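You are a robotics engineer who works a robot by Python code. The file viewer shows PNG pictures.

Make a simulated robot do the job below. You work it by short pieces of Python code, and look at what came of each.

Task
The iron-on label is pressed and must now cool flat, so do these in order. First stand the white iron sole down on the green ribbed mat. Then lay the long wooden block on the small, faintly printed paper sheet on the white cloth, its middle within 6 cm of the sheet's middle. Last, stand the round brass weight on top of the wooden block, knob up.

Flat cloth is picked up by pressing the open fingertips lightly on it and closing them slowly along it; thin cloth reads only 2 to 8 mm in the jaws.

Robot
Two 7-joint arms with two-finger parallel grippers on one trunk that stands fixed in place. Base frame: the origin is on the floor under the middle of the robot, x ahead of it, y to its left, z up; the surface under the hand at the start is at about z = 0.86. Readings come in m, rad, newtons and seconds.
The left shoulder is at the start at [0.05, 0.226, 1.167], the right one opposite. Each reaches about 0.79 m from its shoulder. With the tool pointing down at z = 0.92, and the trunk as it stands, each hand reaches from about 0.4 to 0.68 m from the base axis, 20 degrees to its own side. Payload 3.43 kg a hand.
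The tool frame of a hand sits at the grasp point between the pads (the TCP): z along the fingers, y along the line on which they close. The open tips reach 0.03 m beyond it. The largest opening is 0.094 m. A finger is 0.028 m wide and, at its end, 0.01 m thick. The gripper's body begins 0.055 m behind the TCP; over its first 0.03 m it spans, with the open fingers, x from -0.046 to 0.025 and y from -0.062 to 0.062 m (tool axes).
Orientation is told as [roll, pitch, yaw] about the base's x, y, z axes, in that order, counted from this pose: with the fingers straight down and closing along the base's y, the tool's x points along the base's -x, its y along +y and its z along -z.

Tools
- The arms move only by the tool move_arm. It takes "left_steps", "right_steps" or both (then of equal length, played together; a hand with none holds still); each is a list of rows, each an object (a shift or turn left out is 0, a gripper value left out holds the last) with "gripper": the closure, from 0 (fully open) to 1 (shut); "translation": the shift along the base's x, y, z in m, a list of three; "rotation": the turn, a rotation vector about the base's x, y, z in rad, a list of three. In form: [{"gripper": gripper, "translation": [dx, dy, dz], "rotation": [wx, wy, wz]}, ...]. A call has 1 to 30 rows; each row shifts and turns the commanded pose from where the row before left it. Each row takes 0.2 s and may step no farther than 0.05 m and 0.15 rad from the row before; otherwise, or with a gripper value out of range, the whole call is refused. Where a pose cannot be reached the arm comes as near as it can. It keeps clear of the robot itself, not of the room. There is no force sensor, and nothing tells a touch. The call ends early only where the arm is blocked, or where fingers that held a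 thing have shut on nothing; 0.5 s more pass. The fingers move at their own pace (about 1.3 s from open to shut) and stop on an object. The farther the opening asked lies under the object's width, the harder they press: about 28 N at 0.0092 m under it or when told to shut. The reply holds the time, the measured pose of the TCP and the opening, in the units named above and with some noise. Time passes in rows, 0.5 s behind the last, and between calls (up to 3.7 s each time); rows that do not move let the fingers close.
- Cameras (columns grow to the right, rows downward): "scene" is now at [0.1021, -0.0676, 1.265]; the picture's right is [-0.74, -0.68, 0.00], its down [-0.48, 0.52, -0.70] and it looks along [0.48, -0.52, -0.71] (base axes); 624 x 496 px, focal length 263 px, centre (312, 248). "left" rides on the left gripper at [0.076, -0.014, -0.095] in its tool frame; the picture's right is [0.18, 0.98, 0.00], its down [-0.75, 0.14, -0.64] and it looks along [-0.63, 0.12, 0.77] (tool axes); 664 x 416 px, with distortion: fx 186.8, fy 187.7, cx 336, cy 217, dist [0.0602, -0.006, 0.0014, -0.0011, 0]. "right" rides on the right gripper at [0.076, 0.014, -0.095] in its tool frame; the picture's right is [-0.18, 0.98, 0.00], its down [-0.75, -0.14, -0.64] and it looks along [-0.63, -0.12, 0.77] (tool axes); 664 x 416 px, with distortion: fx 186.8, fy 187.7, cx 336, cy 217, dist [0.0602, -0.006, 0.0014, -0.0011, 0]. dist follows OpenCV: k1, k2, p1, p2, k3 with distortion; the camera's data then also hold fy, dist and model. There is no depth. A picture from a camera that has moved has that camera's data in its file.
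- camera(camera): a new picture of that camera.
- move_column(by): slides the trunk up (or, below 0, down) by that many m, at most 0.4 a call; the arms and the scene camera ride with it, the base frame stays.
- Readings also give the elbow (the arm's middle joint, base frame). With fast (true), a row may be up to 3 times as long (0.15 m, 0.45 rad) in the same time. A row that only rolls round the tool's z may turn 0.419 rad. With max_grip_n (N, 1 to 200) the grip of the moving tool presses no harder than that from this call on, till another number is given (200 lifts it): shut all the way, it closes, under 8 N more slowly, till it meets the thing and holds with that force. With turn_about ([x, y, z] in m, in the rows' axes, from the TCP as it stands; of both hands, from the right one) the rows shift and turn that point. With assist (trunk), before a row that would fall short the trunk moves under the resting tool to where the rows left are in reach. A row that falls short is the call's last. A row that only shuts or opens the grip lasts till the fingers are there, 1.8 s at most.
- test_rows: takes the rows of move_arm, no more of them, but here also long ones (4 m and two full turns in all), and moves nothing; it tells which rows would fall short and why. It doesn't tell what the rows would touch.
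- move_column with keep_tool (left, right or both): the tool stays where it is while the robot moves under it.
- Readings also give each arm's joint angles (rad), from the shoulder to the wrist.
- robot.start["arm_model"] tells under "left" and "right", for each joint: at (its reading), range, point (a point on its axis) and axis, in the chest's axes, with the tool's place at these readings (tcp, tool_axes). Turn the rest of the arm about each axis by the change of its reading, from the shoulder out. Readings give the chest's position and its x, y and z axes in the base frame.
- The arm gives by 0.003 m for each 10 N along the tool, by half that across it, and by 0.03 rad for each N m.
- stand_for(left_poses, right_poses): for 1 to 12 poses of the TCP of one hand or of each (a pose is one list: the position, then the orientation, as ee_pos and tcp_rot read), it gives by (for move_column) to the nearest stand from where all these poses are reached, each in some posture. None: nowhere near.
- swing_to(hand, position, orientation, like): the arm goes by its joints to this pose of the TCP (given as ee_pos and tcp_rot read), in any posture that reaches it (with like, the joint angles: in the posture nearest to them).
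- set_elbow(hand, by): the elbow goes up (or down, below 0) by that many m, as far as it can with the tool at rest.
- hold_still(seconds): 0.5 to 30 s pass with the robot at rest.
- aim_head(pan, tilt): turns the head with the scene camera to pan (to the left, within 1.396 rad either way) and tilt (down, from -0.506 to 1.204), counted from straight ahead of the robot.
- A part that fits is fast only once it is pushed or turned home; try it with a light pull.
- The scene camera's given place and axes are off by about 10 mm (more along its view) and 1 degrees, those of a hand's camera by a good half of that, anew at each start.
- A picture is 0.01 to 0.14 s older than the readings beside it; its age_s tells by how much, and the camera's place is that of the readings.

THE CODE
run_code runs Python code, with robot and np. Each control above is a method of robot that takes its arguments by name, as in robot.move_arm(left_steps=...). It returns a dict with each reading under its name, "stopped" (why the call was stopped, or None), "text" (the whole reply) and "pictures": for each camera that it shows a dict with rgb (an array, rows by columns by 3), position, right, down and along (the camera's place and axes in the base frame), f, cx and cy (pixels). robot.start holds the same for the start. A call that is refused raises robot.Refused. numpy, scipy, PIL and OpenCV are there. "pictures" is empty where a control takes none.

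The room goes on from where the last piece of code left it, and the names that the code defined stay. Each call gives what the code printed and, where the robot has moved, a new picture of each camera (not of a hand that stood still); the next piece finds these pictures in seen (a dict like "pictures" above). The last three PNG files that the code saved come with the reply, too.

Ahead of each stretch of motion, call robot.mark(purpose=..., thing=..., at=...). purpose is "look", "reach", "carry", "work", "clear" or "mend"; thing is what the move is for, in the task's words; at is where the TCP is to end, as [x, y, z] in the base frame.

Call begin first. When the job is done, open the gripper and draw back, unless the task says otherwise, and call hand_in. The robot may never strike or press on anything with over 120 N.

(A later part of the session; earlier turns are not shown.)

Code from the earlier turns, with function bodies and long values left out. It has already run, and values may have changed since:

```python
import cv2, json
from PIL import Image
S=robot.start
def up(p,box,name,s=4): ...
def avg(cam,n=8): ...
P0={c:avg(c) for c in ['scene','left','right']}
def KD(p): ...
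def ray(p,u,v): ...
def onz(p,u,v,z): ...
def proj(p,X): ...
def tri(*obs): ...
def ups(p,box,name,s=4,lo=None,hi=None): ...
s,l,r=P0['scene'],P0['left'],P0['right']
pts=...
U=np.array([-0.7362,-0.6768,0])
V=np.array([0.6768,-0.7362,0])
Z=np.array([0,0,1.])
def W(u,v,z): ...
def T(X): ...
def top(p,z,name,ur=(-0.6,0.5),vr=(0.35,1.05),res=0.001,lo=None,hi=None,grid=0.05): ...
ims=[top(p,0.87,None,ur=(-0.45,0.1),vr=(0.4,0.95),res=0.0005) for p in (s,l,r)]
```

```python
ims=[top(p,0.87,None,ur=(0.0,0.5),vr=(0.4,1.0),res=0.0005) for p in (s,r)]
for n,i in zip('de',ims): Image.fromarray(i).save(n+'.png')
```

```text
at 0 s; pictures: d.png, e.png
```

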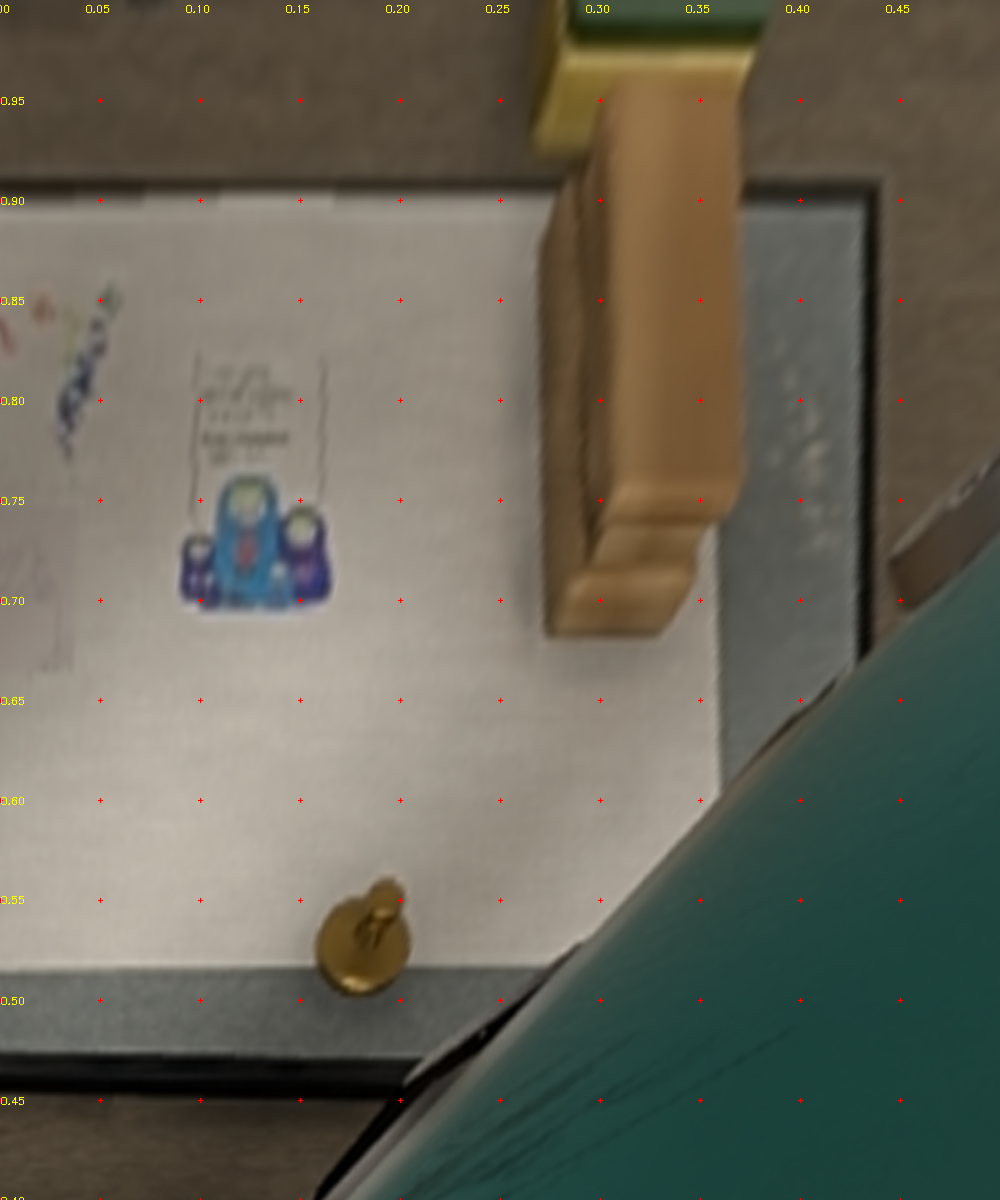

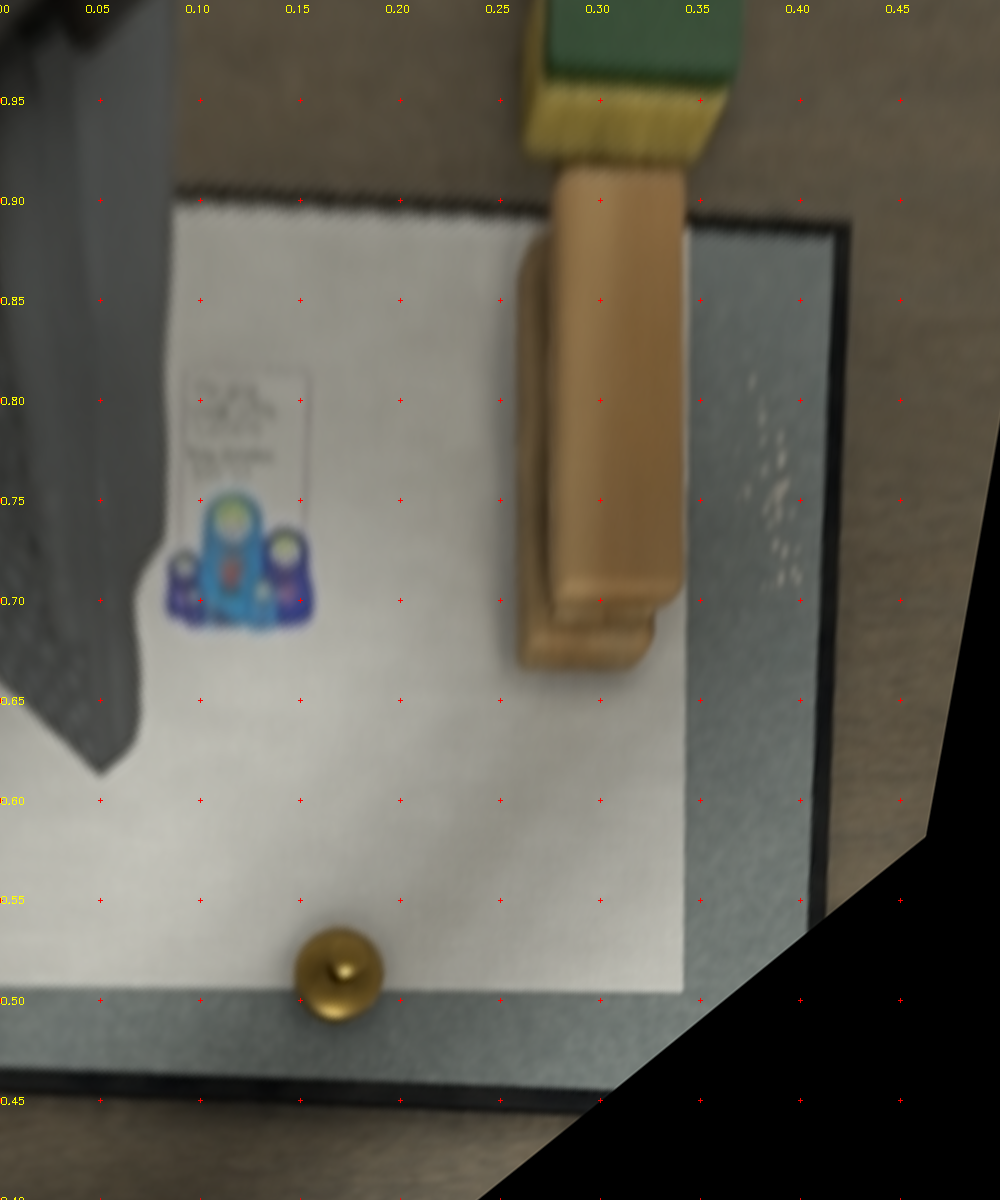

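```python
from scipy.optimize import least_squares
from scipy.spatial.transform import Rotation as Rot
PIC={'s0':('scene',s),'l0':('left',l),'r0':('right',r)}
def tp(pic,x,y,u0,v1,z=0.87,res=0.0005,p=None):
    q=proj(p if p is not None else PIC[pic][1],W(u0+x*res,v1-y*res,z)); return (pic,q[0],q[1])
A=lambda pic,x,y:tp(pic,x,y,-0.45,0.95)
B=lambda pic,x,y:tp(pic,x,y,0.0,1.0)
OBS={ # name:(plane, obs)
'cloth':('c',[A('s0',599,873),A('l0',588,885),A('r0',585,883)]),
'grey':('c',[A('s0',545,944),A('l0',534,958),A('r0',531,953)]),
'sheetNR':('c',[A('s0',973,572),A('l0',966,581)]),
'red':('c',[A('s0',905,234),A('l0',894,229)]),
'orange':('c',[A('s0',943,210),A('l0',933,207)]),
'green':('c',[A('s0',1011,201),A('l0',1002,197)]),
'face0':('c',[B('s0',199,548),B('r0',184,565),A('l0',1090,455)]),
'face1':('c',[B('s0',248,497),B('r0',232,517)]),
'face2':('c',[B('s0',302,526),B('r0',285,548)]),
'star':('c',[B('s0',246,552),B('r0',231,572)]),
'greyFR':('c',[B('s0',865,201),B('r0',835,236)]),
'tip':(None,[A('s0',775,793),A('l0',770,807),A('r0',765,809)]),
'hfront':(None,[A('s0',704,431),A('l0',766,517),A('r0',632,594)]),
'hrear':(None,[A('s0',556,108),A('l0',612,179)]),
'btnrear':(None,[A('s0',640,251),A('l0',702,341),A('r0',562,427)]),
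'lamp':(None,[A('l0',690,337),A('r0',553,417)]),
'logo':(None,[A('s0',662,654),A('l0',669,681),A('r0',636,700)]),
'wdisc':(None,[B('s0',363,945),B('r0',339,974)]),
'wknob':(None,[B('s0',386,897),B('r0',345,968)]),
'bNL':(None,[B('s0',614,490),B('r0',556,582)]),
'bNR':(None,[B('s0',742,488),B('r0',681,583)]),
'bFL':(None,[B('s0',616,80),B('r0',559,170)]),
'bFR':(None,[B('s0',740,80),B('r0',684,172)]),
'bbase':('c',[B('s0',546,637),B('r0',521,669)]),
'matNR':('t',[A('s0',338,776),A('r0',328,760)]),
'matNL':('t',[A('s0',82,776),A('l0',52,770)]),
'boardNL':('t',[A('s0',530,985),A('l0',518,990),A('r0',517,977)]),
}
CAMS=['scene','left','right']
def corr(p,e):
    Rm=np.stack([p['right'],p['down'],p['along']],1)
    R2=Rm@Rot.from_rotvec(e[3:]).as_matrix()
    q=dict(p);q['position']=p['position']+Rm@e[:3];q['right'],q['down'],q['along']=R2.T;return q
def bundle(verbose=True,extra=None):
    global E,PT,ZC,ZT
    names=list(OBS)
    x0=np.r_[np.zeros(18),0.87,0.86,np.concatenate([tri(*[(PIC[a][1],u,v) for a,u,v in OBS[n][1]])[0] for n in names])]
    sig=np.r_[0.006,0.006,0.01,[0.011]*3,[0.0035,0.0035,0.006,0.006,0.006,0.006]*2]
    def f(x):
        e={c:x[6*i:6*i+6] for i,c in enumerate(CAMS)}
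        cp={k:corr(p,e[c]) for k,(c,p) in PIC.items()}
        res=[x[:18]/sig,[(x[18]-0.865)/0.02]]
        for i,n in enumerate(names):
            X=x[20+3*i:23+3*i];pl,ob=OBS[n]
            for a,u,v in ob: res.append((proj(cp[a],X)-[u,v])/(0.5 if pl=='c' else 0.8))
            if pl=='c': res.append([(X[2]-x[18])/0.0008])
            if pl=='t': res.append([(X[2]-x[19])/0.002])
        if extra: res.append(extra(cp,x))
        return np.concatenate(res)
    o=least_squares(f,x0,x_scale=0.01,loss='soft_l1',f_scale=2)
    x=o.x;sd=np.sqrt(np.diag(np.linalg.inv(o.jac.T@o.jac)))
    E={c:x[6*i:6*i+6] for i,c in enumerate(CAMS)};ZC,ZT=x[18:20]
    PT={n:x[20+3*i:23+3*i] for i,n in enumerate(names)}
    print('cost',o.cost,'n',len(o.fun)-len(x),'zc,zt',x[18:20],sd[18:20]);print(E)
    if verbose:
        for i,n in enumerate(names):
            err=[round(float(np.linalg.norm(proj(C(a),PT[n])-[u,v])),1) for a,u,v in OBS[n][1]]
            print(n,PT[n],'T',T(PT[n])[:2],'sd',sd[20+3*i:23+3*i],err)
def C(k): return corr(PIC[k][1],E[PIC[k][0]])
bundle()
```

```text
cost 8.804580673614492 n 57 zc,zt [0.8735 0.8624] [0.009  0.0099]
{'scene': array([ 0.0013,  0.008 , -0.0029,  0.0081, -0.0124,  0.0077]), 'left': array([-0.0024,  0.0009,  0.0027,  0.0004, -0.    ,  0.0044]), 'right': array([ 0.0009,  0.0006, -0.0033,  0.0006, -0.0002, -0.0047])}
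cloth [ 0.4572 -0.2671  0.8735] T [-0.1558  0.5061] sd [0.0064 0.0036 0.009 ] [0.3, 0.1, 0.1]
grey [ 0.453  -0.223   0.8735] T [-0.1825  0.4707] sd [0.0063 0.0032 0.009 ] [0.3, 0.3, 0.1]
sheetNR [ 0.4206 -0.5024  0.8736] T [0.0304 0.6545] sd [0.006  0.0076 0.0091] [0.2, 0.1]
red [ 0.5629 -0.6058  0.8735] T [-0.0044  0.8269] sd [0.0088 0.0098 0.0091] [0.2, 0.1]
orange [ 0.5562 -0.6267  0.8735] T [0.0147 0.8378] sd [0.0087 0.0103 0.0091] [0.1, 0.0]
green [ 0.5343 -0.653   0.8735] T [0.0486 0.8423] sd [0.0083 0.0108 0.0091] [0.2, 0.1]
face0 [ 0.4172 -0.5894  0.8734] T [0.0918 0.7163] sd [0.0061 0.0093 0.0091] [0.1, 0.2, 0.1]
face1 [ 0.4158 -0.6237  0.8735] T [0.1161 0.7406] sd [0.0062 0.0101 0.0091] [0.1, 0.0]
face2 [ 0.3859 -0.6305  0.8736] T [0.1426 0.7253] sd [0.0057 0.0103 0.0091] [0.1, 0.1]
star [ 0.3976 -0.6031  0.8735] T [0.1154 0.7131] sd [0.0059 0.0097 0.0091] [0.1, 0.1]
greyFR [ 0.2901 -0.9331  0.8735] T [0.418  0.8833] sd [0.0052 0.0178 0.0091] [0.2, 0.1]
tip [ 0.4163 -0.3543  0.8755] T [-0.0667  0.5426] sd [0.0059 0.0051 0.0093] [0.5, 0.1, 0.4]
hfront [ 0.4554 -0.3696  0.9662] T [-0.0851  0.5803] sd [0.0064 0.0051 0.0073] [0.4, 0.1, 0.3]
hrear [ 0.5818 -0.4223  0.9677] T [-0.1425  0.7046] sd [0.0117 0.0095 0.0095] [0.2, 0.1]
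btnrear [ 0.5137 -0.3973  0.971 ] T [-0.1093  0.6402] sd [0.0076 0.0058 0.0074] [0.4, 0.1, 0.3]
lamp [ 0.5206 -0.3985  0.968 ] T [-0.1136  0.6457] sd [0.0077 0.0059 0.0076] [0.1, 0.1]
logo [ 0.4797 -0.3481  0.9003] T [-0.1175  0.5809] sd [0.0071 0.005  0.0089] [0.2, 0.0, 0.2]
wdisc [ 0.2203 -0.4888  0.8809] T [0.1686 0.509 ] sd [0.0039 0.0075 0.0097] [0.0, 0.0]
wknob [ 0.2171 -0.4793  0.9099] T [0.1645 0.4998] sd [0.0038 0.0072 0.009 ] [0.5, 0.3]
bNL [ 0.2629 -0.6646  0.9192] T [0.2562 0.6672] sd [0.0047 0.0126 0.0098] [0.4, 0.3]
bNR [ 0.2223 -0.7032  0.9183] T [0.3123 0.6682] sd [0.0043 0.0138 0.01  ] [0.2, 0.1]
bFL [ 0.3859 -0.8005  0.9186] T [0.2577 0.8505] sd [0.0083 0.019  0.0115] [0.7, 0.5]
bFR [ 0.3472 -0.8438  0.9148] T [0.3155 0.8562] sd [0.0073 0.0207 0.0118] [0.3, 0.2]
bbase [ 0.2584 -0.6668  0.8737] T [0.261  0.6658] sd [0.0043 0.0111 0.0091] [0.5, 0.3]
matNR [ 0.6041 -0.2214  0.8618] T [-0.2949  0.5718] sd [0.0101 0.0038 0.01  ] [0.4, 0.4]
matNL [ 0.7024 -0.1314  0.8623] T [-0.4281  0.5721] sd [0.0126 0.004  0.0101] [0.2, 0.2]
boardNL [ 0.4541 -0.208   0.863 ] T [-0.1936  0.4605] sd [0.0067 0.0033 0.0098] [0.3, 0.8, 1.1]
at 0 s; pictures: none, as the robot has not moved
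```

```python
sc=C('s0')
mat=np.array([onz(sc,*A('s0',x,y)[1:],ZT+dz) for x,y,dz in [(82,776,0),(338,776,0),(343,306,0.008),(76,306,0.008)]])
print(mat,[T(m) for m in mat],mat.mean(0),T(mat.mean(0)))
AM=S['arm_model']['right']
def fk(q,chest=np.array([0,0,1.1669]),am=AM,allp=False):
    Rm=np.eye(3);t=np.zeros(3);pts=[]
    for i in range(7):
        p=np.array(am['point'][i]);a=np.array(am['axis'][i]);a=a/np.linalg.norm(a)
        pts.append(Rm@p+t+chest)
        Ri=Rot.from_rotvec(a*(q[i]-am['at'][i])).as_matrix()
        t=t+Rm@(p-Ri@p);Rm=Rm@Ri
    o=(Rm@np.array(am['tcp'])+t+chest,Rm@np.array(am['tool_axes']).T)
    return o+(np.array(pts),) if allp else o
q0=np.array(AM['at'])
for e in [0.035,0.2,0.3,0.4,0.6,0.8,1.0]:
    q=q0.copy();q[3]=e;_,_,pp=fk(q,allp=True);print(e,np.linalg.norm(pp[5]-pp[1]))
R0=np.diag([-1.,1,-1])
def rpy(Rm): return Rot.from_matrix(Rm@R0.T).as_euler('xyz')
def Rof(e): return Rot.from_euler('xyz',e).as_matrix()@R0
for yaw in [-0.827,-0.7,-0.6]:
  for pitch in [0.4,0.6,0.8,0.9,1.0,1.1]:
    out=[]
    for v in [0.66,0.68,0.70,0.72]:
        p=W(-0.36,v,0.945)
        Rm=Rof([0,-pitch,yaw]);w=p-0.19*Rm[:,2]
        a=robot.stand_for(right_poses=[list(p)+[0,-pitch,yaw]])
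        out.append((round(float(np.linalg.norm(w[:2]-[0.05,-0.2256])),3),a.get('by')))
    print(yaw,pitch,out)
print(a)
```

```text
[[ 0.7017 -0.131   0.8624]
 [ 0.6021 -0.2202  0.8624]
 [ 0.7543 -0.3943  0.8704]
 [ 0.8573 -0.3036  0.8704]] [array([-0.4279,  0.5713,  0.8624]), array([-0.2943,  0.5696,  0.8624]), array([-0.2885,  0.8008,  0.8704]), array([-0.4257,  0.8037,  0.8704])] [ 0.7288 -0.2622  0.8664] [-0.3591  0.6863  0.8664]
0.035 0.598422413480697
0.2 0.5988179106798247
0.3 0.5970747003053521
0.4 0.5938395228726292
0.6 0.5829293510463279
0.8 0.5661965019143315
1.0 0.5438083265045385
-0.827 0.4 [(0.613, None), (0.626, None), (0.639, None), (0.652, None)]
-0.827 0.6 [(0.592, None), (0.604, None), (0.617, None), (0.63, None)]
-0.827 0.8 [(0.576, None), (0.587, None), (0.599, None), (0.611, None)]
-0.827 0.9 [(0.569, -0.1), (0.58, None), (0.591, None), (0.604, None)]
-0.827 1.0 [(0.563, -0.1), (0.574, None), (0.585, None), (0.597, None)]
-0.827 1.1 [(0.558, -0.1), (0.568, None), (0.579, None), (0.591, None)]
-0.7 0.4 [(0.606, None), (0.619, None), (0.632, None), (0.646, None)]
-0.7 0.6 [(0.582, None), (0.594, None), (0.607, None), (0.62, None)]
-0.7 0.8 [(0.562, -0.1), (0.574, None), (0.586, None), (0.599, None)]
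-0.7 0.9 [(0.554, -0.1), (0.565, -0.1), (0.577, None), (0.59, None)]
-0.7 1.0 [(0.546, -0.1), (0.558, -0.1), (0.569, None), (0.582, None)]
-0.7 1.1 [(0.54, -0.1), (0.551, -0.1), (0.563, -0.1), (0.575, None)]
-0.6 0.4 [(0.601, None), (0.614, None), (0.628, None), (0.642, None)]
-0.6 0.6 [(0.575, None), (0.587, None), (0.6, None), (0.614, None)]
-0.6 0.8 [(0.553, -0.1), (0.565, -0.1), (0.577, None), (0.59, None)]
-0.6 0.9 [(0.543, -0.1), (0.555, -0.1), (0.567, -0.1), (0.58, None)]
-0.6 1.0 [(0.535, -0.1), (0.546, -0.1), (0.559, -0.1), (0.571, None)]
-0.6 1.1 [(0.528, -0.1), (0.539, -0.1), (0.551, -0.1), (0.564, -0.1)]
{'stopped': None, 'text': 'by: -0.1', 'by': -0.1, 'pictures': {}}
at 0 s; pictures: scene
```

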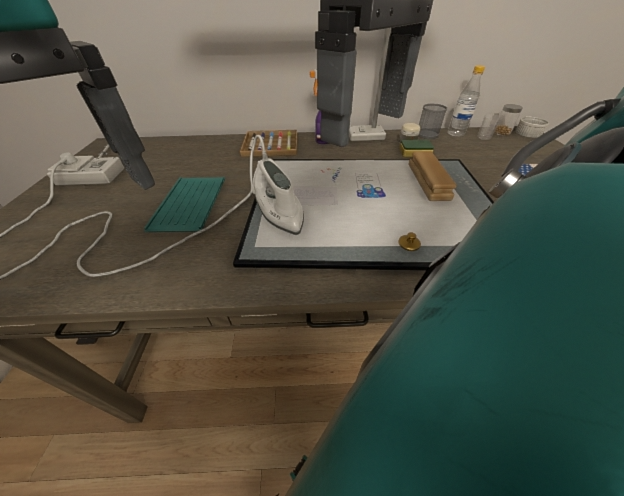

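```python
def rows_between(poses,grip=None):
    out=[]
    for (p0,Ra),(p1,Rb) in zip(poses[:-1],poses[1:]):
        out.append({'translation':[float(a) for a in np.array(p1)-p0],'rotation':[float(a) for a in Rot.from_matrix(Rb@Ra.T).as_rotvec()]})
    return out
cur=(np.array(S['right_ee_pos']),Rof(S['right_tcp_rot']))
dz=0.075
for pitch,yaw,v in [(0.7,-0.72,0.695),(0.75,-0.75,0.695),(0.8,-0.75,0.695),(0.8,-0.827,0.70),(0.8,-0.7,0.69)]:
    g=np.array([0.527,-0.40,0.963+dz]);Rg=Rof([0,-pitch,-0.39])
    pl=W(-0.357,v,0.957+dz);Rp=Rof([0,-pitch,yaw])
    w=pl-0.19*Rp[:,2]
    a=robot.test_rows(right_steps=rows_between([cur,(g-0.07*Rg[:,2]+[0,0,0.02],Rg),(g,Rg),(g+[0,0,0.05],Rg),(pl+[0,0,0.05],Rp),(pl,Rp)]))
    print(pitch,yaw,v,w,np.linalg.norm(w-[0.05,-0.2256,1.167]),a['text'])
print(a)
```

```text
0.7 -0.72 0.695 [ 0.6412 -0.1893  1.1773] 0.5923787215638153 right hand would fall short: row 4, 5 (row 4: joint 1, 2 at its end (1 is at the shoulder); short by 0.088 m and 0.122 rad; another posture of the arm reaches the last pose; with assist the robot looks for a place from which the rows are in reach)
0.75 -0.75 0.695 [ 0.6384 -0.1818  1.171 ] 0.5900818020974035 right hand would fall short: row 4, 5 (row 4: joint 1, 2 at its end (1 is at the shoulder); short by 0.088 m and 0.122 rad; another posture of the arm reaches the last pose; with assist the robot looks for a place from which the rows are in reach)
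0.8 -0.75 0.695 [ 0.6335 -0.1771  1.1644] 0.5854871238417004 right hand would fall short: row 4, 5 (row 4: joint 1, 2 at its end (1 is at the shoulder); short by 0.086 m and 0.122 rad; another posture of the arm reaches the last pose; with assist the robot looks for a place from which the rows are in reach)
0.8 -0.827 0.7 [ 0.6443 -0.1734  1.1644] 0.5965901616626564 right hand would fall short: row 4, 5 (row 4: joint 1, 2 at its end (1 is at the shoulder); short by 0.092 m and 0.157 rad; another posture of the arm reaches the last pose; with assist the robot looks for a place from which the rows are in reach)
0.8 -0.7 0.69 [ 0.6256 -0.1786  1.1644] 0.5774946136328363 right hand would fall short: row 4, 5 (row 4: joint 1, 2 at its end (1 is at the shoulder); short by 0.082 m and 0.105 rad; another posture of the arm reaches the last pose; with assist the robot looks for a place from which the rows are in reach)
{'stopped': None, 'text': 'right hand would fall short: row 4, 5 (row 4: joint 1, 2 at its end (1 is at the shoulder); short by 0.082 m and 0.105 rad; another posture of the arm reaches the last pose; with assist the robot looks for a place from which the rows are in reach)', 'right hand would fall short': 'row 4, 5 (row 4: joint 1, 2 at its end (1 is at the shoulder); short by 0.082 m and 0.105 rad; another posture of the arm reaches the last pose; with assist the robot looks for a place from which the rows are in reach)', 'pictures': {}}
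at 0 s; pictures: scene
```

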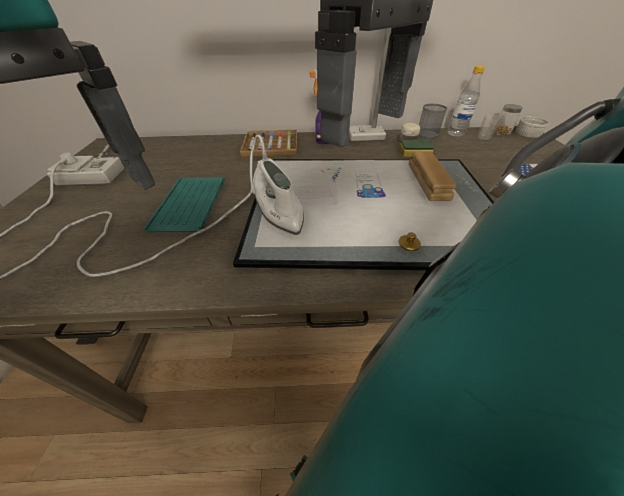

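```python
LIM=np.array(AM['range'])
def ik(p,Rm,ez,chestz,seed):
    ch=np.array([0,0,chestz])
    def f(q):
        a,b,pp=fk(q,ch,allp=True)
        return np.r_[(a-p)*10,Rot.from_matrix(b@Rm.T).as_rotvec()*3,(pp[3,2]-ez)*0.5,(q-seed)*0.001]
    o=least_squares(f,np.clip(seed,LIM[:,0]+1e-3,LIM[:,1]-1e-3),bounds=(LIM[:,0],LIM[:,1]))
    return o.x,np.linalg.norm(o.fun[:6]),fk(o.x,ch,allp=True)[2][3]
rng=np.random.default_rng(0)
def allik(p,Rm,ez,chestz,n=14):
    sols=[]
    for i in range(n):
        q,e,el=ik(p,Rm,ez,chestz,rng.uniform(LIM[:,0],LIM[:,1]))
        if e<0.01 and abs(el[2]-ez)<0.02 and not any(np.abs(q-x[0]).max()<0.1 for x in sols): sols.append((q,el))
    return sols
th=0.78
g=np.array([0.527,-0.40,0.963]);Rg=Rof([0,-th,-0.39])
pre=g-0.06*Rg[:,2]+[0,0,0.06]
for nm,p,Rm,cz in [('pre_hi',pre+[0,0,0.075],Rg,1.167),('grasp',g,Rg,1.092),('place',W(-0.357,0.695,0.957),Rof([0,-th,-0.76]),1.092),('block',W(0.287,0.76,0.91),Rof([0,-0.3,-0.827]),1.092),('bplace',W(-0.035,0.695,0.91),Rof([0,-0.3,0.744]),1.092),('weight',np.array([0.219,-0.485,0.92]),Rof([0,0,-0.4]),1.092)]:
    for de in [-0.1,-0.04,0.02]:
        for q,el in allik(p,Rm,cz+de,cz): print(nm,de,q.round(2),el.round(3))
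```

```text
pre_hi -0.1 [ 0.9   0.94 -0.28  2.03  0.73 -1.9   0.76] [ 0.206 -0.468  1.067]
pre_hi -0.1 [ 0.9   0.94 -0.28  2.03 -2.42  1.9  -2.39] [ 0.206 -0.467  1.067]
pre_hi -0.04 [ 1.13  1.17 -0.66  2.03  0.93 -1.7   0.94] [ 0.173 -0.501  1.127]
pre_hi 0.02 [-1.15  1.84  1.47  2.03  1.11 -1.44  1.1 ] [ 0.142 -0.513  1.206]
pre_hi 0.02 [ 1.73  1.3  -1.37  2.03  1.07 -1.5   1.07] [ 0.149 -0.513  1.187]
pre_hi 0.02 [-1.15  1.84  1.47  2.03 -2.03  1.44 -2.04] [ 0.142 -0.513  1.206]
pre_hi 0.02 [ 1.73  1.3  -1.38  2.03 -2.07  1.5  -2.07] [ 0.149 -0.513  1.187]
grasp -0.1 [ 0.75  1.08 -0.52  1.93  0.69 -1.48  0.89] [ 0.166 -0.489  0.992]
grasp -0.1 [ 0.75  1.08 -0.52  1.93 -2.45  1.48 -2.25] [ 0.166 -0.489  0.992]
grasp -0.04 [ 1.13  1.24 -1.03  1.93  0.81 -1.33  1.06] [ 0.159 -0.507  1.052]
grasp 0.02 [ 1.8   1.27 -1.82  1.93  0.91 -1.17  1.21] [ 0.157 -0.51   1.112]
grasp 0.02 [-1.15  1.89  1.1   1.93  0.93 -1.11  1.25] [ 0.157 -0.508  1.13 ]
grasp 0.02 [ 1.8   1.27 -1.82  1.93 -2.24  1.17 -1.93] [ 0.157 -0.51   1.112]
grasp 0.02 [-1.15  1.89  1.1   1.93 -2.21  1.11 -1.89] [ 0.157 -0.508  1.13 ]
place -0.04 [ 1.39 -0.26  0.76  0.51 -1.3  -1.14  0.72] [ 0.345 -0.161  1.052]
place -0.04 [ 1.42  0.12 -0.94  0.52 -2.86  1.33 -2.06] [ 0.352 -0.247  1.059]
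place -0.04 [ 1.39 -0.26  0.75  0.51  1.85  1.14 -2.42] [ 0.345 -0.161  1.052]
place -0.04 [ 1.39  0.1  -0.79  0.52  0.15 -1.34  1.05] [ 0.351 -0.242  1.052]
place 0.02 [ 1.66 -0.32  1.94  0.51 -2.45 -0.87  0.82] [ 0.344 -0.148  1.112]
place 0.02 [ 1.66  0.16 -1.93  0.51  1.17 -1.17  1.28] [ 0.352 -0.254  1.112]
place 0.02 [ 1.66  0.16 -1.93  0.51 -1.96  1.17 -1.86] [ 0.352 -0.254  1.112]
place 0.02 [ 1.66 -0.32  1.95  0.51  0.68  0.87 -2.32] [ 0.344 -0.148  1.112]
block -0.1 [1.06 0.7  1.18 1.09 2.5  1.73 2.47] [ 0.246 -0.436  0.992]
block -0.1 [ 1.07  0.7   1.18  1.09 -0.64 -1.73 -0.67] [ 0.246 -0.436  0.992]
block -0.1 [ 0.07  1.19  0.66  1.09  0.82 -1.66  0.07] [ 0.073 -0.512  0.992]
block -0.04 [-0.59  1.39  0.85  1.09 -1.88  1.43 -2.94] [ 0.039 -0.527  1.052]
block -0.04 [ 2.55  1.75 -2.29  1.09 -1.88  1.43 -2.94] [ 0.039 -0.527  1.052]
block -0.04 [ 1.39  0.63  1.43  1.09 -1.09 -1.53 -0.85] [ 0.28  -0.421  1.052]
block -0.04 [-0.58  1.39  0.85  1.09  1.26 -1.43  0.21] [ 0.039 -0.527  1.052]
block -0.04 [1.39 0.63 1.43 1.09 2.05 1.52 2.29] [ 0.28  -0.421  1.052]
block 0.02 [1.66 0.62 1.65 1.09 1.68 1.3  2.22] [ 0.284 -0.419  1.112]
block 0.02 [ 0.99  1.71 -1.12  1.09 -1.51  1.2  -2.91] [ 0.035 -0.529  1.112]
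block 0.02 [ 1.    1.71 -1.13  1.09  1.63 -1.2   0.24] [ 0.035 -0.529  1.112]
bplace -0.1 [ 0.8   1.02 -0.32  1.28  1.24 -1.74 -0.78] [ 0.181 -0.482  0.992]
bplace -0.1 [ 0.8   1.02 -0.32  1.28 -1.9   1.74  2.36] [ 0.181 -0.482  0.992]
bplace -0.1 [1.24 0.09 1.11 1.28 2.37 2.01 1.32] [ 0.337 -0.271  1.002]
bplace -0.1 [ 1.24  0.09  1.11  1.28 -0.77 -2.01 -1.83] [ 0.337 -0.271  1.002]
bplace -0.04 [ 1.14  1.22 -0.96  1.28  1.57 -1.5  -0.74] [ 0.164 -0.505  1.052]
bplace -0.04 [1.43 0.03 1.37 1.28 2.05 1.84 1.18] [ 0.351 -0.253  1.052]
bplace -0.04 [ 1.14  1.22 -0.96  1.28 -1.57  1.5   2.4 ] [ 0.164 -0.505  1.052]
bplace 0.02 [1.64 0.02 1.67 1.28 1.74 1.63 1.11] [ 0.353 -0.25   1.112]
bplace 0.02 [ 1.8   1.25 -1.9   1.28  1.88 -1.28 -0.78] [ 0.161 -0.508  1.112]
bplace 0.02 [-1.15  1.92  0.98  1.28  1.98 -1.21 -0.8 ] [ 0.163 -0.506  1.13 ]
bplace 0.02 [ 1.8   1.25 -1.9   1.28 -1.26  1.28  2.37] [ 0.161 -0.508  1.112]
weight -0.1 [ 2.3   2.12 -1.94  2.19 -1.72  1.99 -2.63] [-0.051 -0.495  0.992]
weight -0.1 [ 1.22 -0.01  1.29  2.19  1.72  1.99  1.45] [ 0.337 -0.242  0.992]
weight -0.1 [ 1.22 -0.01  1.29  2.19 -1.42 -1.99 -1.7 ] [ 0.337 -0.242  0.992]
weight -0.1 [-0.84  1.03  1.2   2.19 -1.72  1.99 -2.63] [-0.051 -0.495  0.992]
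weight -0.1 [-0.84  1.03  1.2   2.19  1.42 -1.99  0.51] [-0.051 -0.495  0.992]
weight -0.1 [ 2.3   2.12 -1.95  2.19  1.42 -1.99  0.51] [-0.051 -0.495  0.992]
weight -0.04 [ 1.43 -0.06  1.42  2.19  1.6   1.77  1.42] [ 0.352 -0.228  1.052]
weight -0.04 [-1.15  1.07  1.38  2.19  1.51 -1.83  0.53] [-0.066 -0.502  1.036]
weight -0.04 [ 1.43 -0.06  1.42  2.19 -1.54 -1.77 -1.72] [ 0.352 -0.228  1.052]
weight -0.04 [ 1.87  2.06 -1.69  2.19  1.54 -1.77  0.53] [-0.069 -0.503  1.052]
weight -0.04 [-1.15  1.07  1.38  2.19 -1.63  1.83 -2.61] [-0.066 -0.502  1.036]
weight 0.02 [ 1.63 -0.07  1.54  2.19  1.5   1.56  1.43] [ 0.354 -0.223  1.112]
weight 0.02 [ 1.44  2.07 -1.42  2.19  1.64 -1.56  0.53] [-0.075 -0.502  1.112]
weight 0.02 [ 1.63 -0.07  1.54  2.19 -1.64 -1.56 -1.71] [ 0.354 -0.223  1.112]
weight 0.02 [ 1.44  2.07 -1.42  2.19 -1.5   1.56 -2.61] [-0.075 -0.503  1.112]
at 0 s; pictures: none, as the robot has not moved
```

```python
def L(a): return [float(x) for x in a]
qpre,_,_=ik(pre+[0,0,0.075],Rg,1.115,1.167,np.array([1.1,1.15,-0.6,2.03,-2.25,1.72,-2.2]))
print(qpre)
path=np.array([fk(q0+(qpre-q0)*t)[0] for t in np.linspace(0,1,6)]);print(path)
assert path[:,2].min()>1.1 and path[:,1].max()<-0.25
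robot.mark(purpose='reach',thing='white iron',at=L(g))
st=robot.swing_to(hand='right',position=L(pre+[0,0,0.075]),orientation=[0,-th,-0.39],like=L(qpre))
print(st['text'])
```

```text
[ 1.066   1.1344 -0.5637  2.0294 -2.2477  1.7407 -2.2286]
[[ 0.2524 -0.3227  1.1814]
 [ 0.2927 -0.3669  1.1663]
 [ 0.3362 -0.3983  1.1484]
 [ 0.3844 -0.4125  1.1335]
 [ 0.4364 -0.4078  1.1288]
 [ 0.488  -0.384   1.1406]]
t: 2.5
left_ee_pos: [0.3412, -0.0654, 1.1697]
left_tcp_rot: [0.001, -0.001, -0.001]
left_grip_width: 0.0942
left_joint angles: [1.953, 0.045, -1.349, 1.56, -1.182, 1.798, -1.538]
left_elbow: [0.3317, 0.2211, 1.2863]
right_ee_pos: [0.4882, -0.3841, 1.1411]
right_tcp_rot: [-0.001, -0.777, -0.387]
right_grip_width: 0.0938
right_joint angles: [1.068, 1.14, -0.576, 2.03, -2.244, 1.731, -2.225]
right_elbow: [0.1785, -0.4976, 1.1158]
trunk travel left (down, up): [-0.194, 0.072]
chest position: [-0.0014, 0.0008, 1.1696]
chest axes: [[1.0, 0.0001, 0.0001], [-0.0001, 1.0, 0.0001], [-0.0001, -0.0001, 1.0]]
head pan, tilt: [-0.827, 0.789]
at 2 s; pictures: scene, right
```

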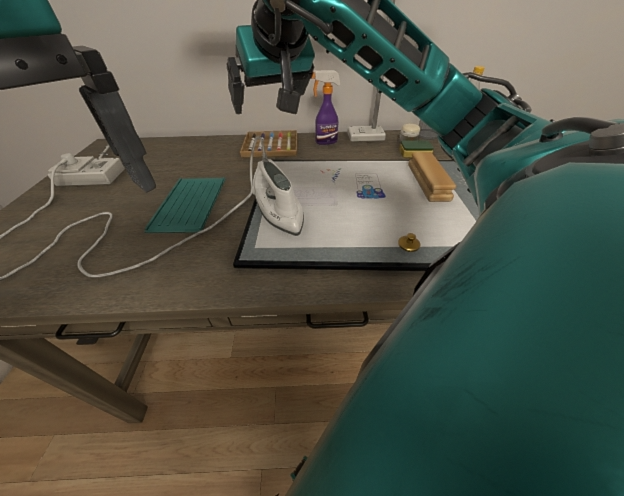

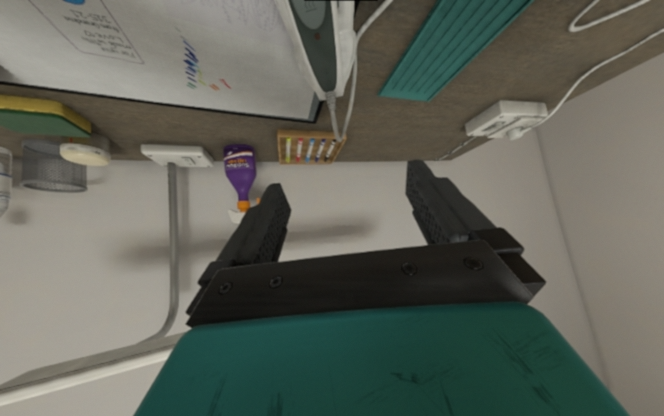

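```python
s1=avg('scene');r1=avg('right');PIC['s1']=('scene',s1);PIC['r1']=('right',r1)
ups(s1,(200,0,360,160),'a.png',7)
Image.fromarray(top(r1,0.87,None,ur=(-0.45,0.2),vr=(0.55,0.95),res=0.0005)).save('b.png')
ups(r1,(260,0,460,180),'c.png',6)
def pose(st): return np.array(st['right_ee_pos']),Rof(st['right_tcp_rot'])
p,Rm=pose(st);st1=st
for t in [(0,0.047,0.03),(0,-0.047,0.03),(0,0.057,0.03),(0,-0.057,0.03),(0.076,0.014,-0.095)]:
    print(t,(proj(C('s1'),p+Rm@t)-[200,0])*7,proj(C('r1'),p+Rm@t))
```

```text
(0, 0.047, 0.03) [305.6131 734.0837] [394.0074 181.5703]
(0, -0.047, 0.03) [655.2901 680.9302] [277.5149 199.8643]
(0, 0.057, 0.03) [265.9456 740.1134] [407.6533 179.3617]
(0, -0.057, 0.03) [690.1893 675.6253] [265.9048 201.6323]
(0.076, 0.014, -0.095) [627.6441 712.0069] [232.787  228.0068]
at 2 s; pictures: a.png, b.png, c.png
```

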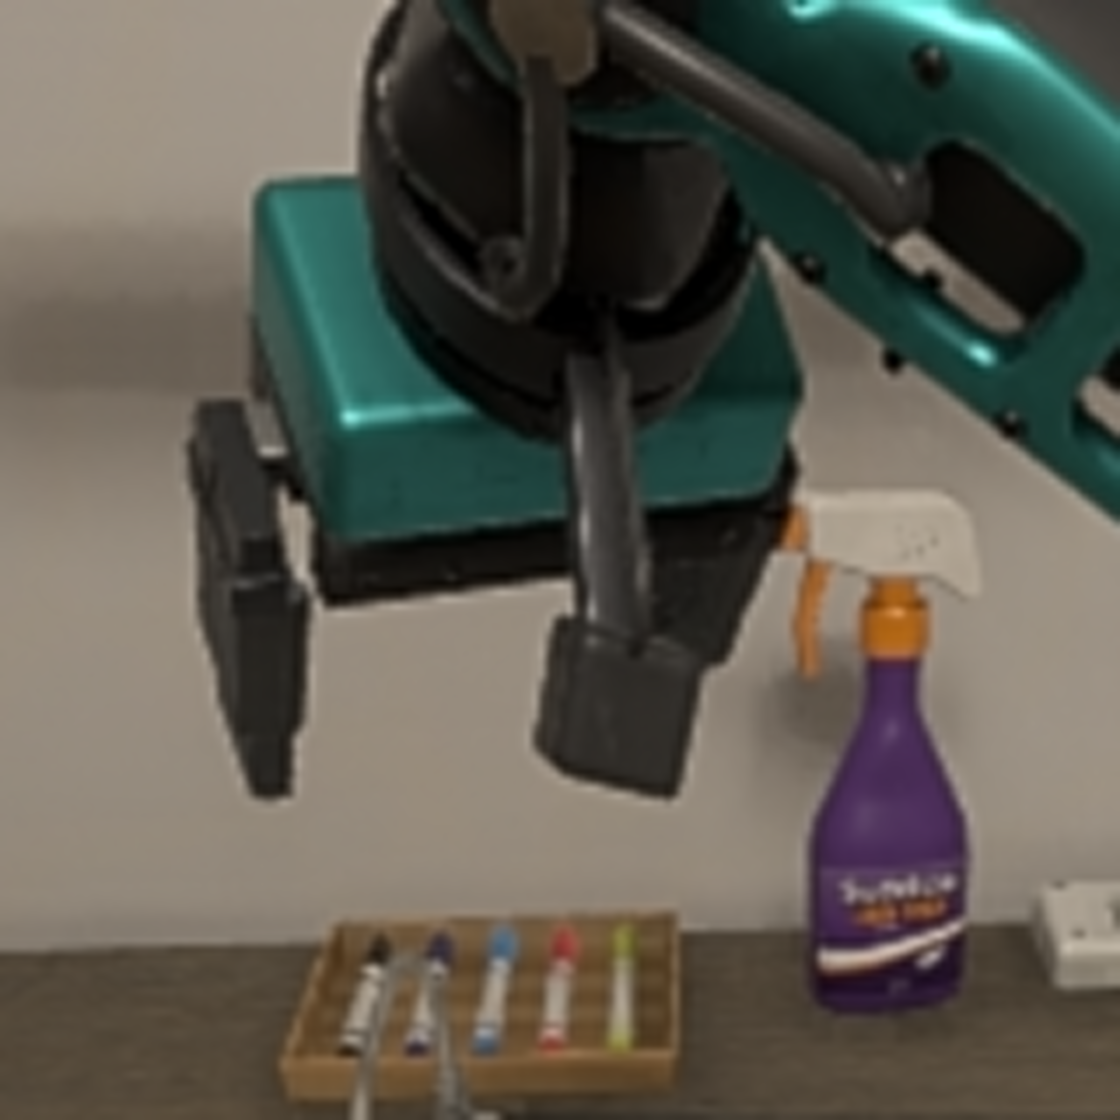

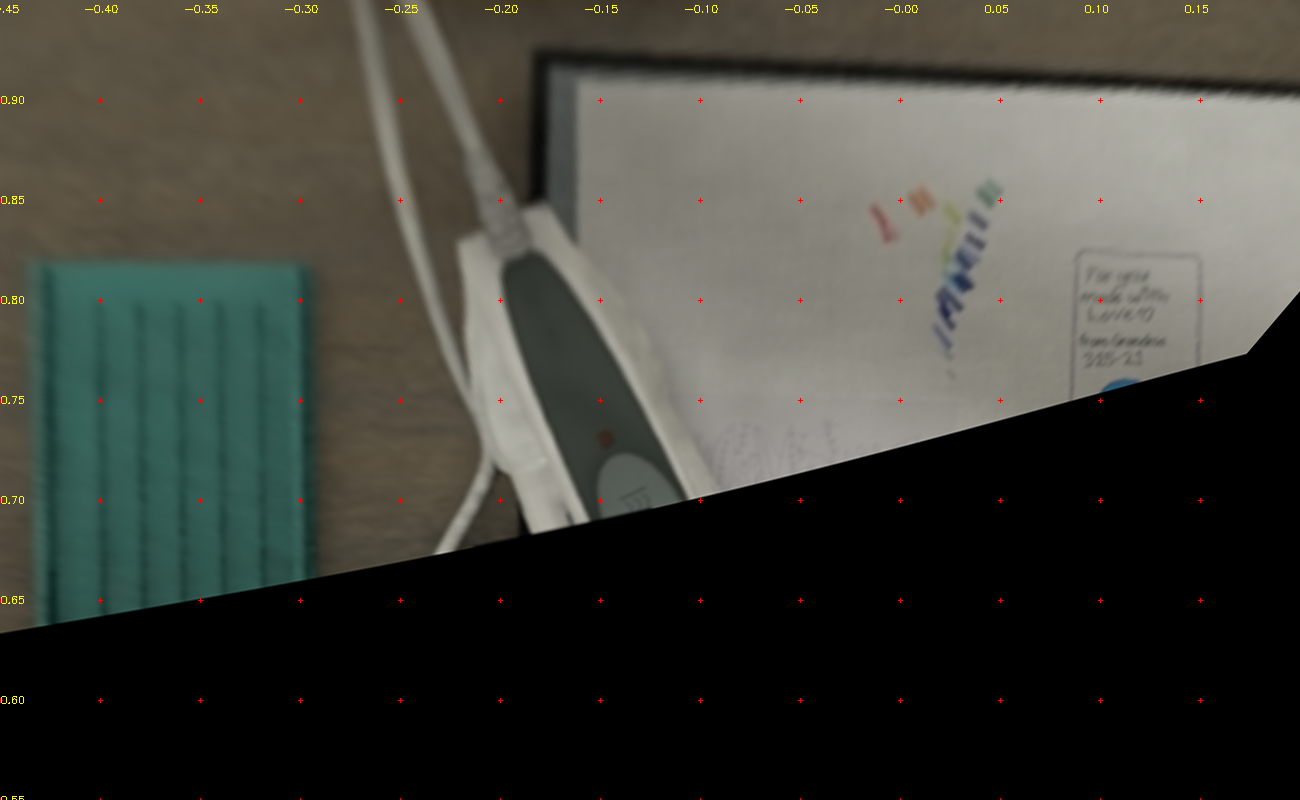

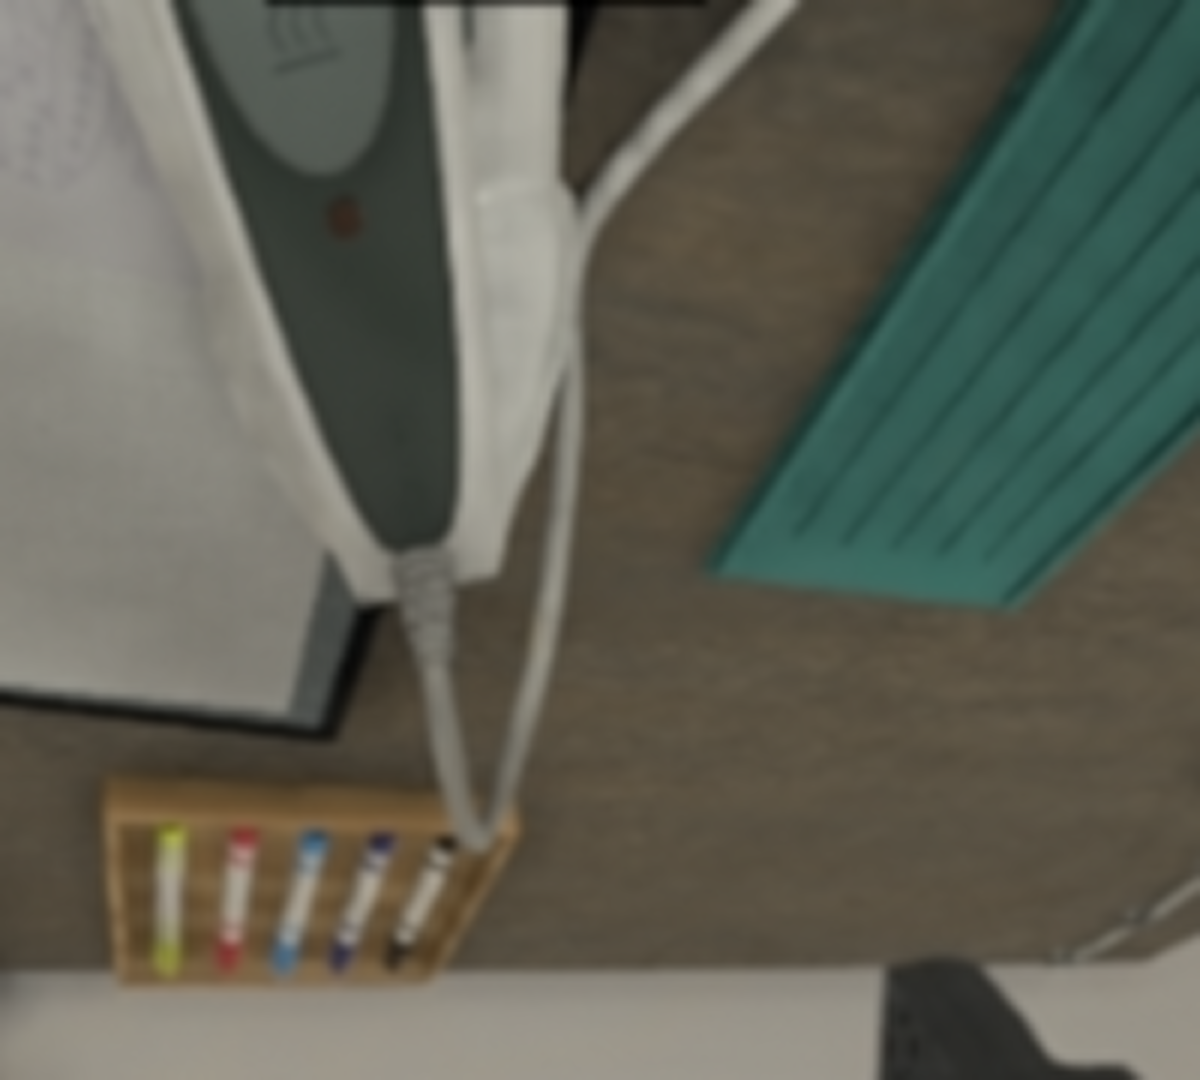

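```python
def add(n,*o,pl=None):
    if n not in OBS: OBS[n]=(pl,[])
    OBS[n][1].extend(o)
add('red',A('r1',883,224));add('orange',A('r1',922,201));add('green',A('r1',989,193))
add('lamp',('r1',260+344/6,217/6));add('btnrear',('r1',260+330/6,177/6));add('hrear',('r1',260+418/6,548/6))
add('greyFL',A('r1',549,66),A('l0',559,75),pl='c')
add('lblFR',A('r1',1200,257),B('r0',309,374),pl='c');add('lblFL',A('r1',1079,251),B('r0',186,369),pl='c')
add('matFR',A('r1',313,262),A('s0',343,304));add('matFL',A('r1',30,259),A('s0',76,304))
bundle(False)
for n in ['tip','hfront','btnrear','lamp','hrear','matNL','matNR','matFL','matFR']: print(n,PT[n],T(PT[n]))
robot.mark(purpose='reach',thing='white iron',at=L(g))
st=robot.move_column(by=-0.075);print(st['text'])
```

```text
cost 12.440086648343062 n 77 zc,zt [0.8747 0.8636] [0.0056 0.0067]
{'scene': array([ 0.0029,  0.0085, -0.0051,  0.0127, -0.0137,  0.0064]), 'left': array([-0.0018,  0.0006,  0.0008, -0.0017, -0.0019, -0.0007]), 'right': array([-0.0002,  0.0027, -0.006 ,  0.0005, -0.0011, -0.0086])}
tip [ 0.4174 -0.3563  0.8766] [-0.0662  0.5448  0.8766]
hfront [ 0.4566 -0.3713  0.9679] [-0.0848  0.5824  0.9679]
btnrear [ 0.5115 -0.3951  0.9759] [-0.1092  0.6371  0.9759]
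lamp [ 0.5204 -0.3982  0.9715] [-0.1136  0.6453  0.9715]
hrear [ 0.5826 -0.4229  0.9707] [-0.1427  0.7057  0.9707]
matNL [ 0.7043 -0.1317  0.8635] [-0.4294  0.5736  0.8635]
matNR [ 0.6056 -0.2223  0.863 ] [-0.2954  0.5735  0.863 ]
matFL [ 0.8755 -0.3095  0.8664] [-0.435   0.8204  0.8664]
matFR [ 0.7801 -0.4077  0.8598] [-0.2984  0.8281  0.8598]
t: 3.9
left_ee_pos: [0.3396, -0.0655, 1.0967]
left_tcp_rot: [0.001, -0.001, -0.001]
left_grip_width: 0.0942
left_joint angles: [1.96, 0.044, -1.344, 1.552, -1.176, 1.805, -1.541]
left_elbow: [0.3284, 0.2173, 1.2096]
right_ee_pos: [0.4881, -0.3829, 1.0666]
right_tcp_rot: [-0.001, -0.777, -0.387]
right_grip_width: 0.0938
right_joint angles: [1.093, 1.145, -0.592, 2.026, -2.232, 1.733, -2.225]
right_elbow: [0.1778, -0.5016, 1.041]
trunk travel left (down, up): [-0.119, 0.147]
chest position: [-0.0006, -0.0006, 1.0906]
chest axes: [[1.0, 0.0, 0.0002], [0.0, 1.0, -0.0001], [-0.0002, 0.0001, 1.0]]
head pan, tilt: [-0.827, 0.789]
at 4 s; pictures: scene, right, left
```

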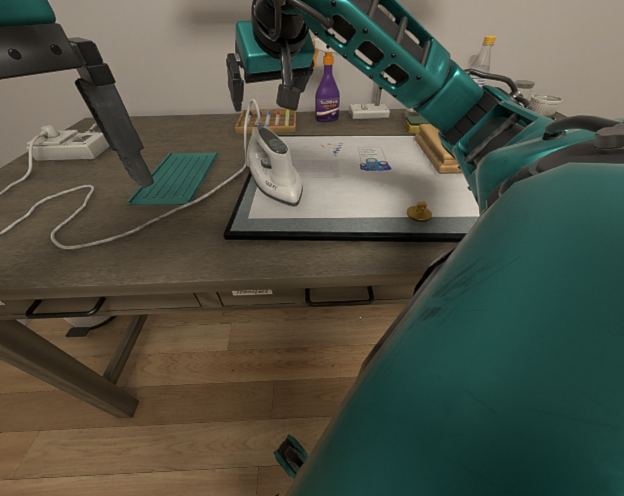

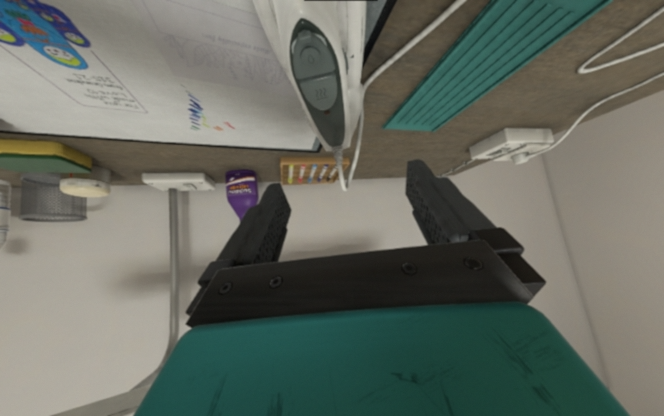

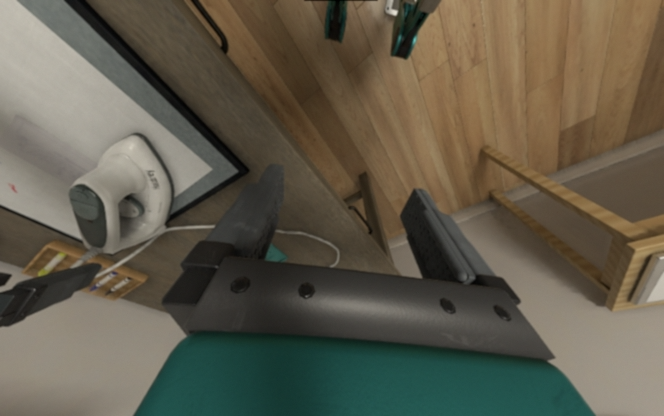

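```python
s2=avg('scene');r2=avg('right');l2=avg('left');PIC['s2']=('scene',s2);PIC['r2']=('right',r2);PIC['l2']=('left',l2)
ups(s2,(120,90,360,250),'a.png',6)
ups(r2,(170,0,460,200),'b.png',5)
ups(l2,(0,110,260,300),'c.png',5)
```

```text
at 4 s; pictures: a.png, b.png, c.png
```

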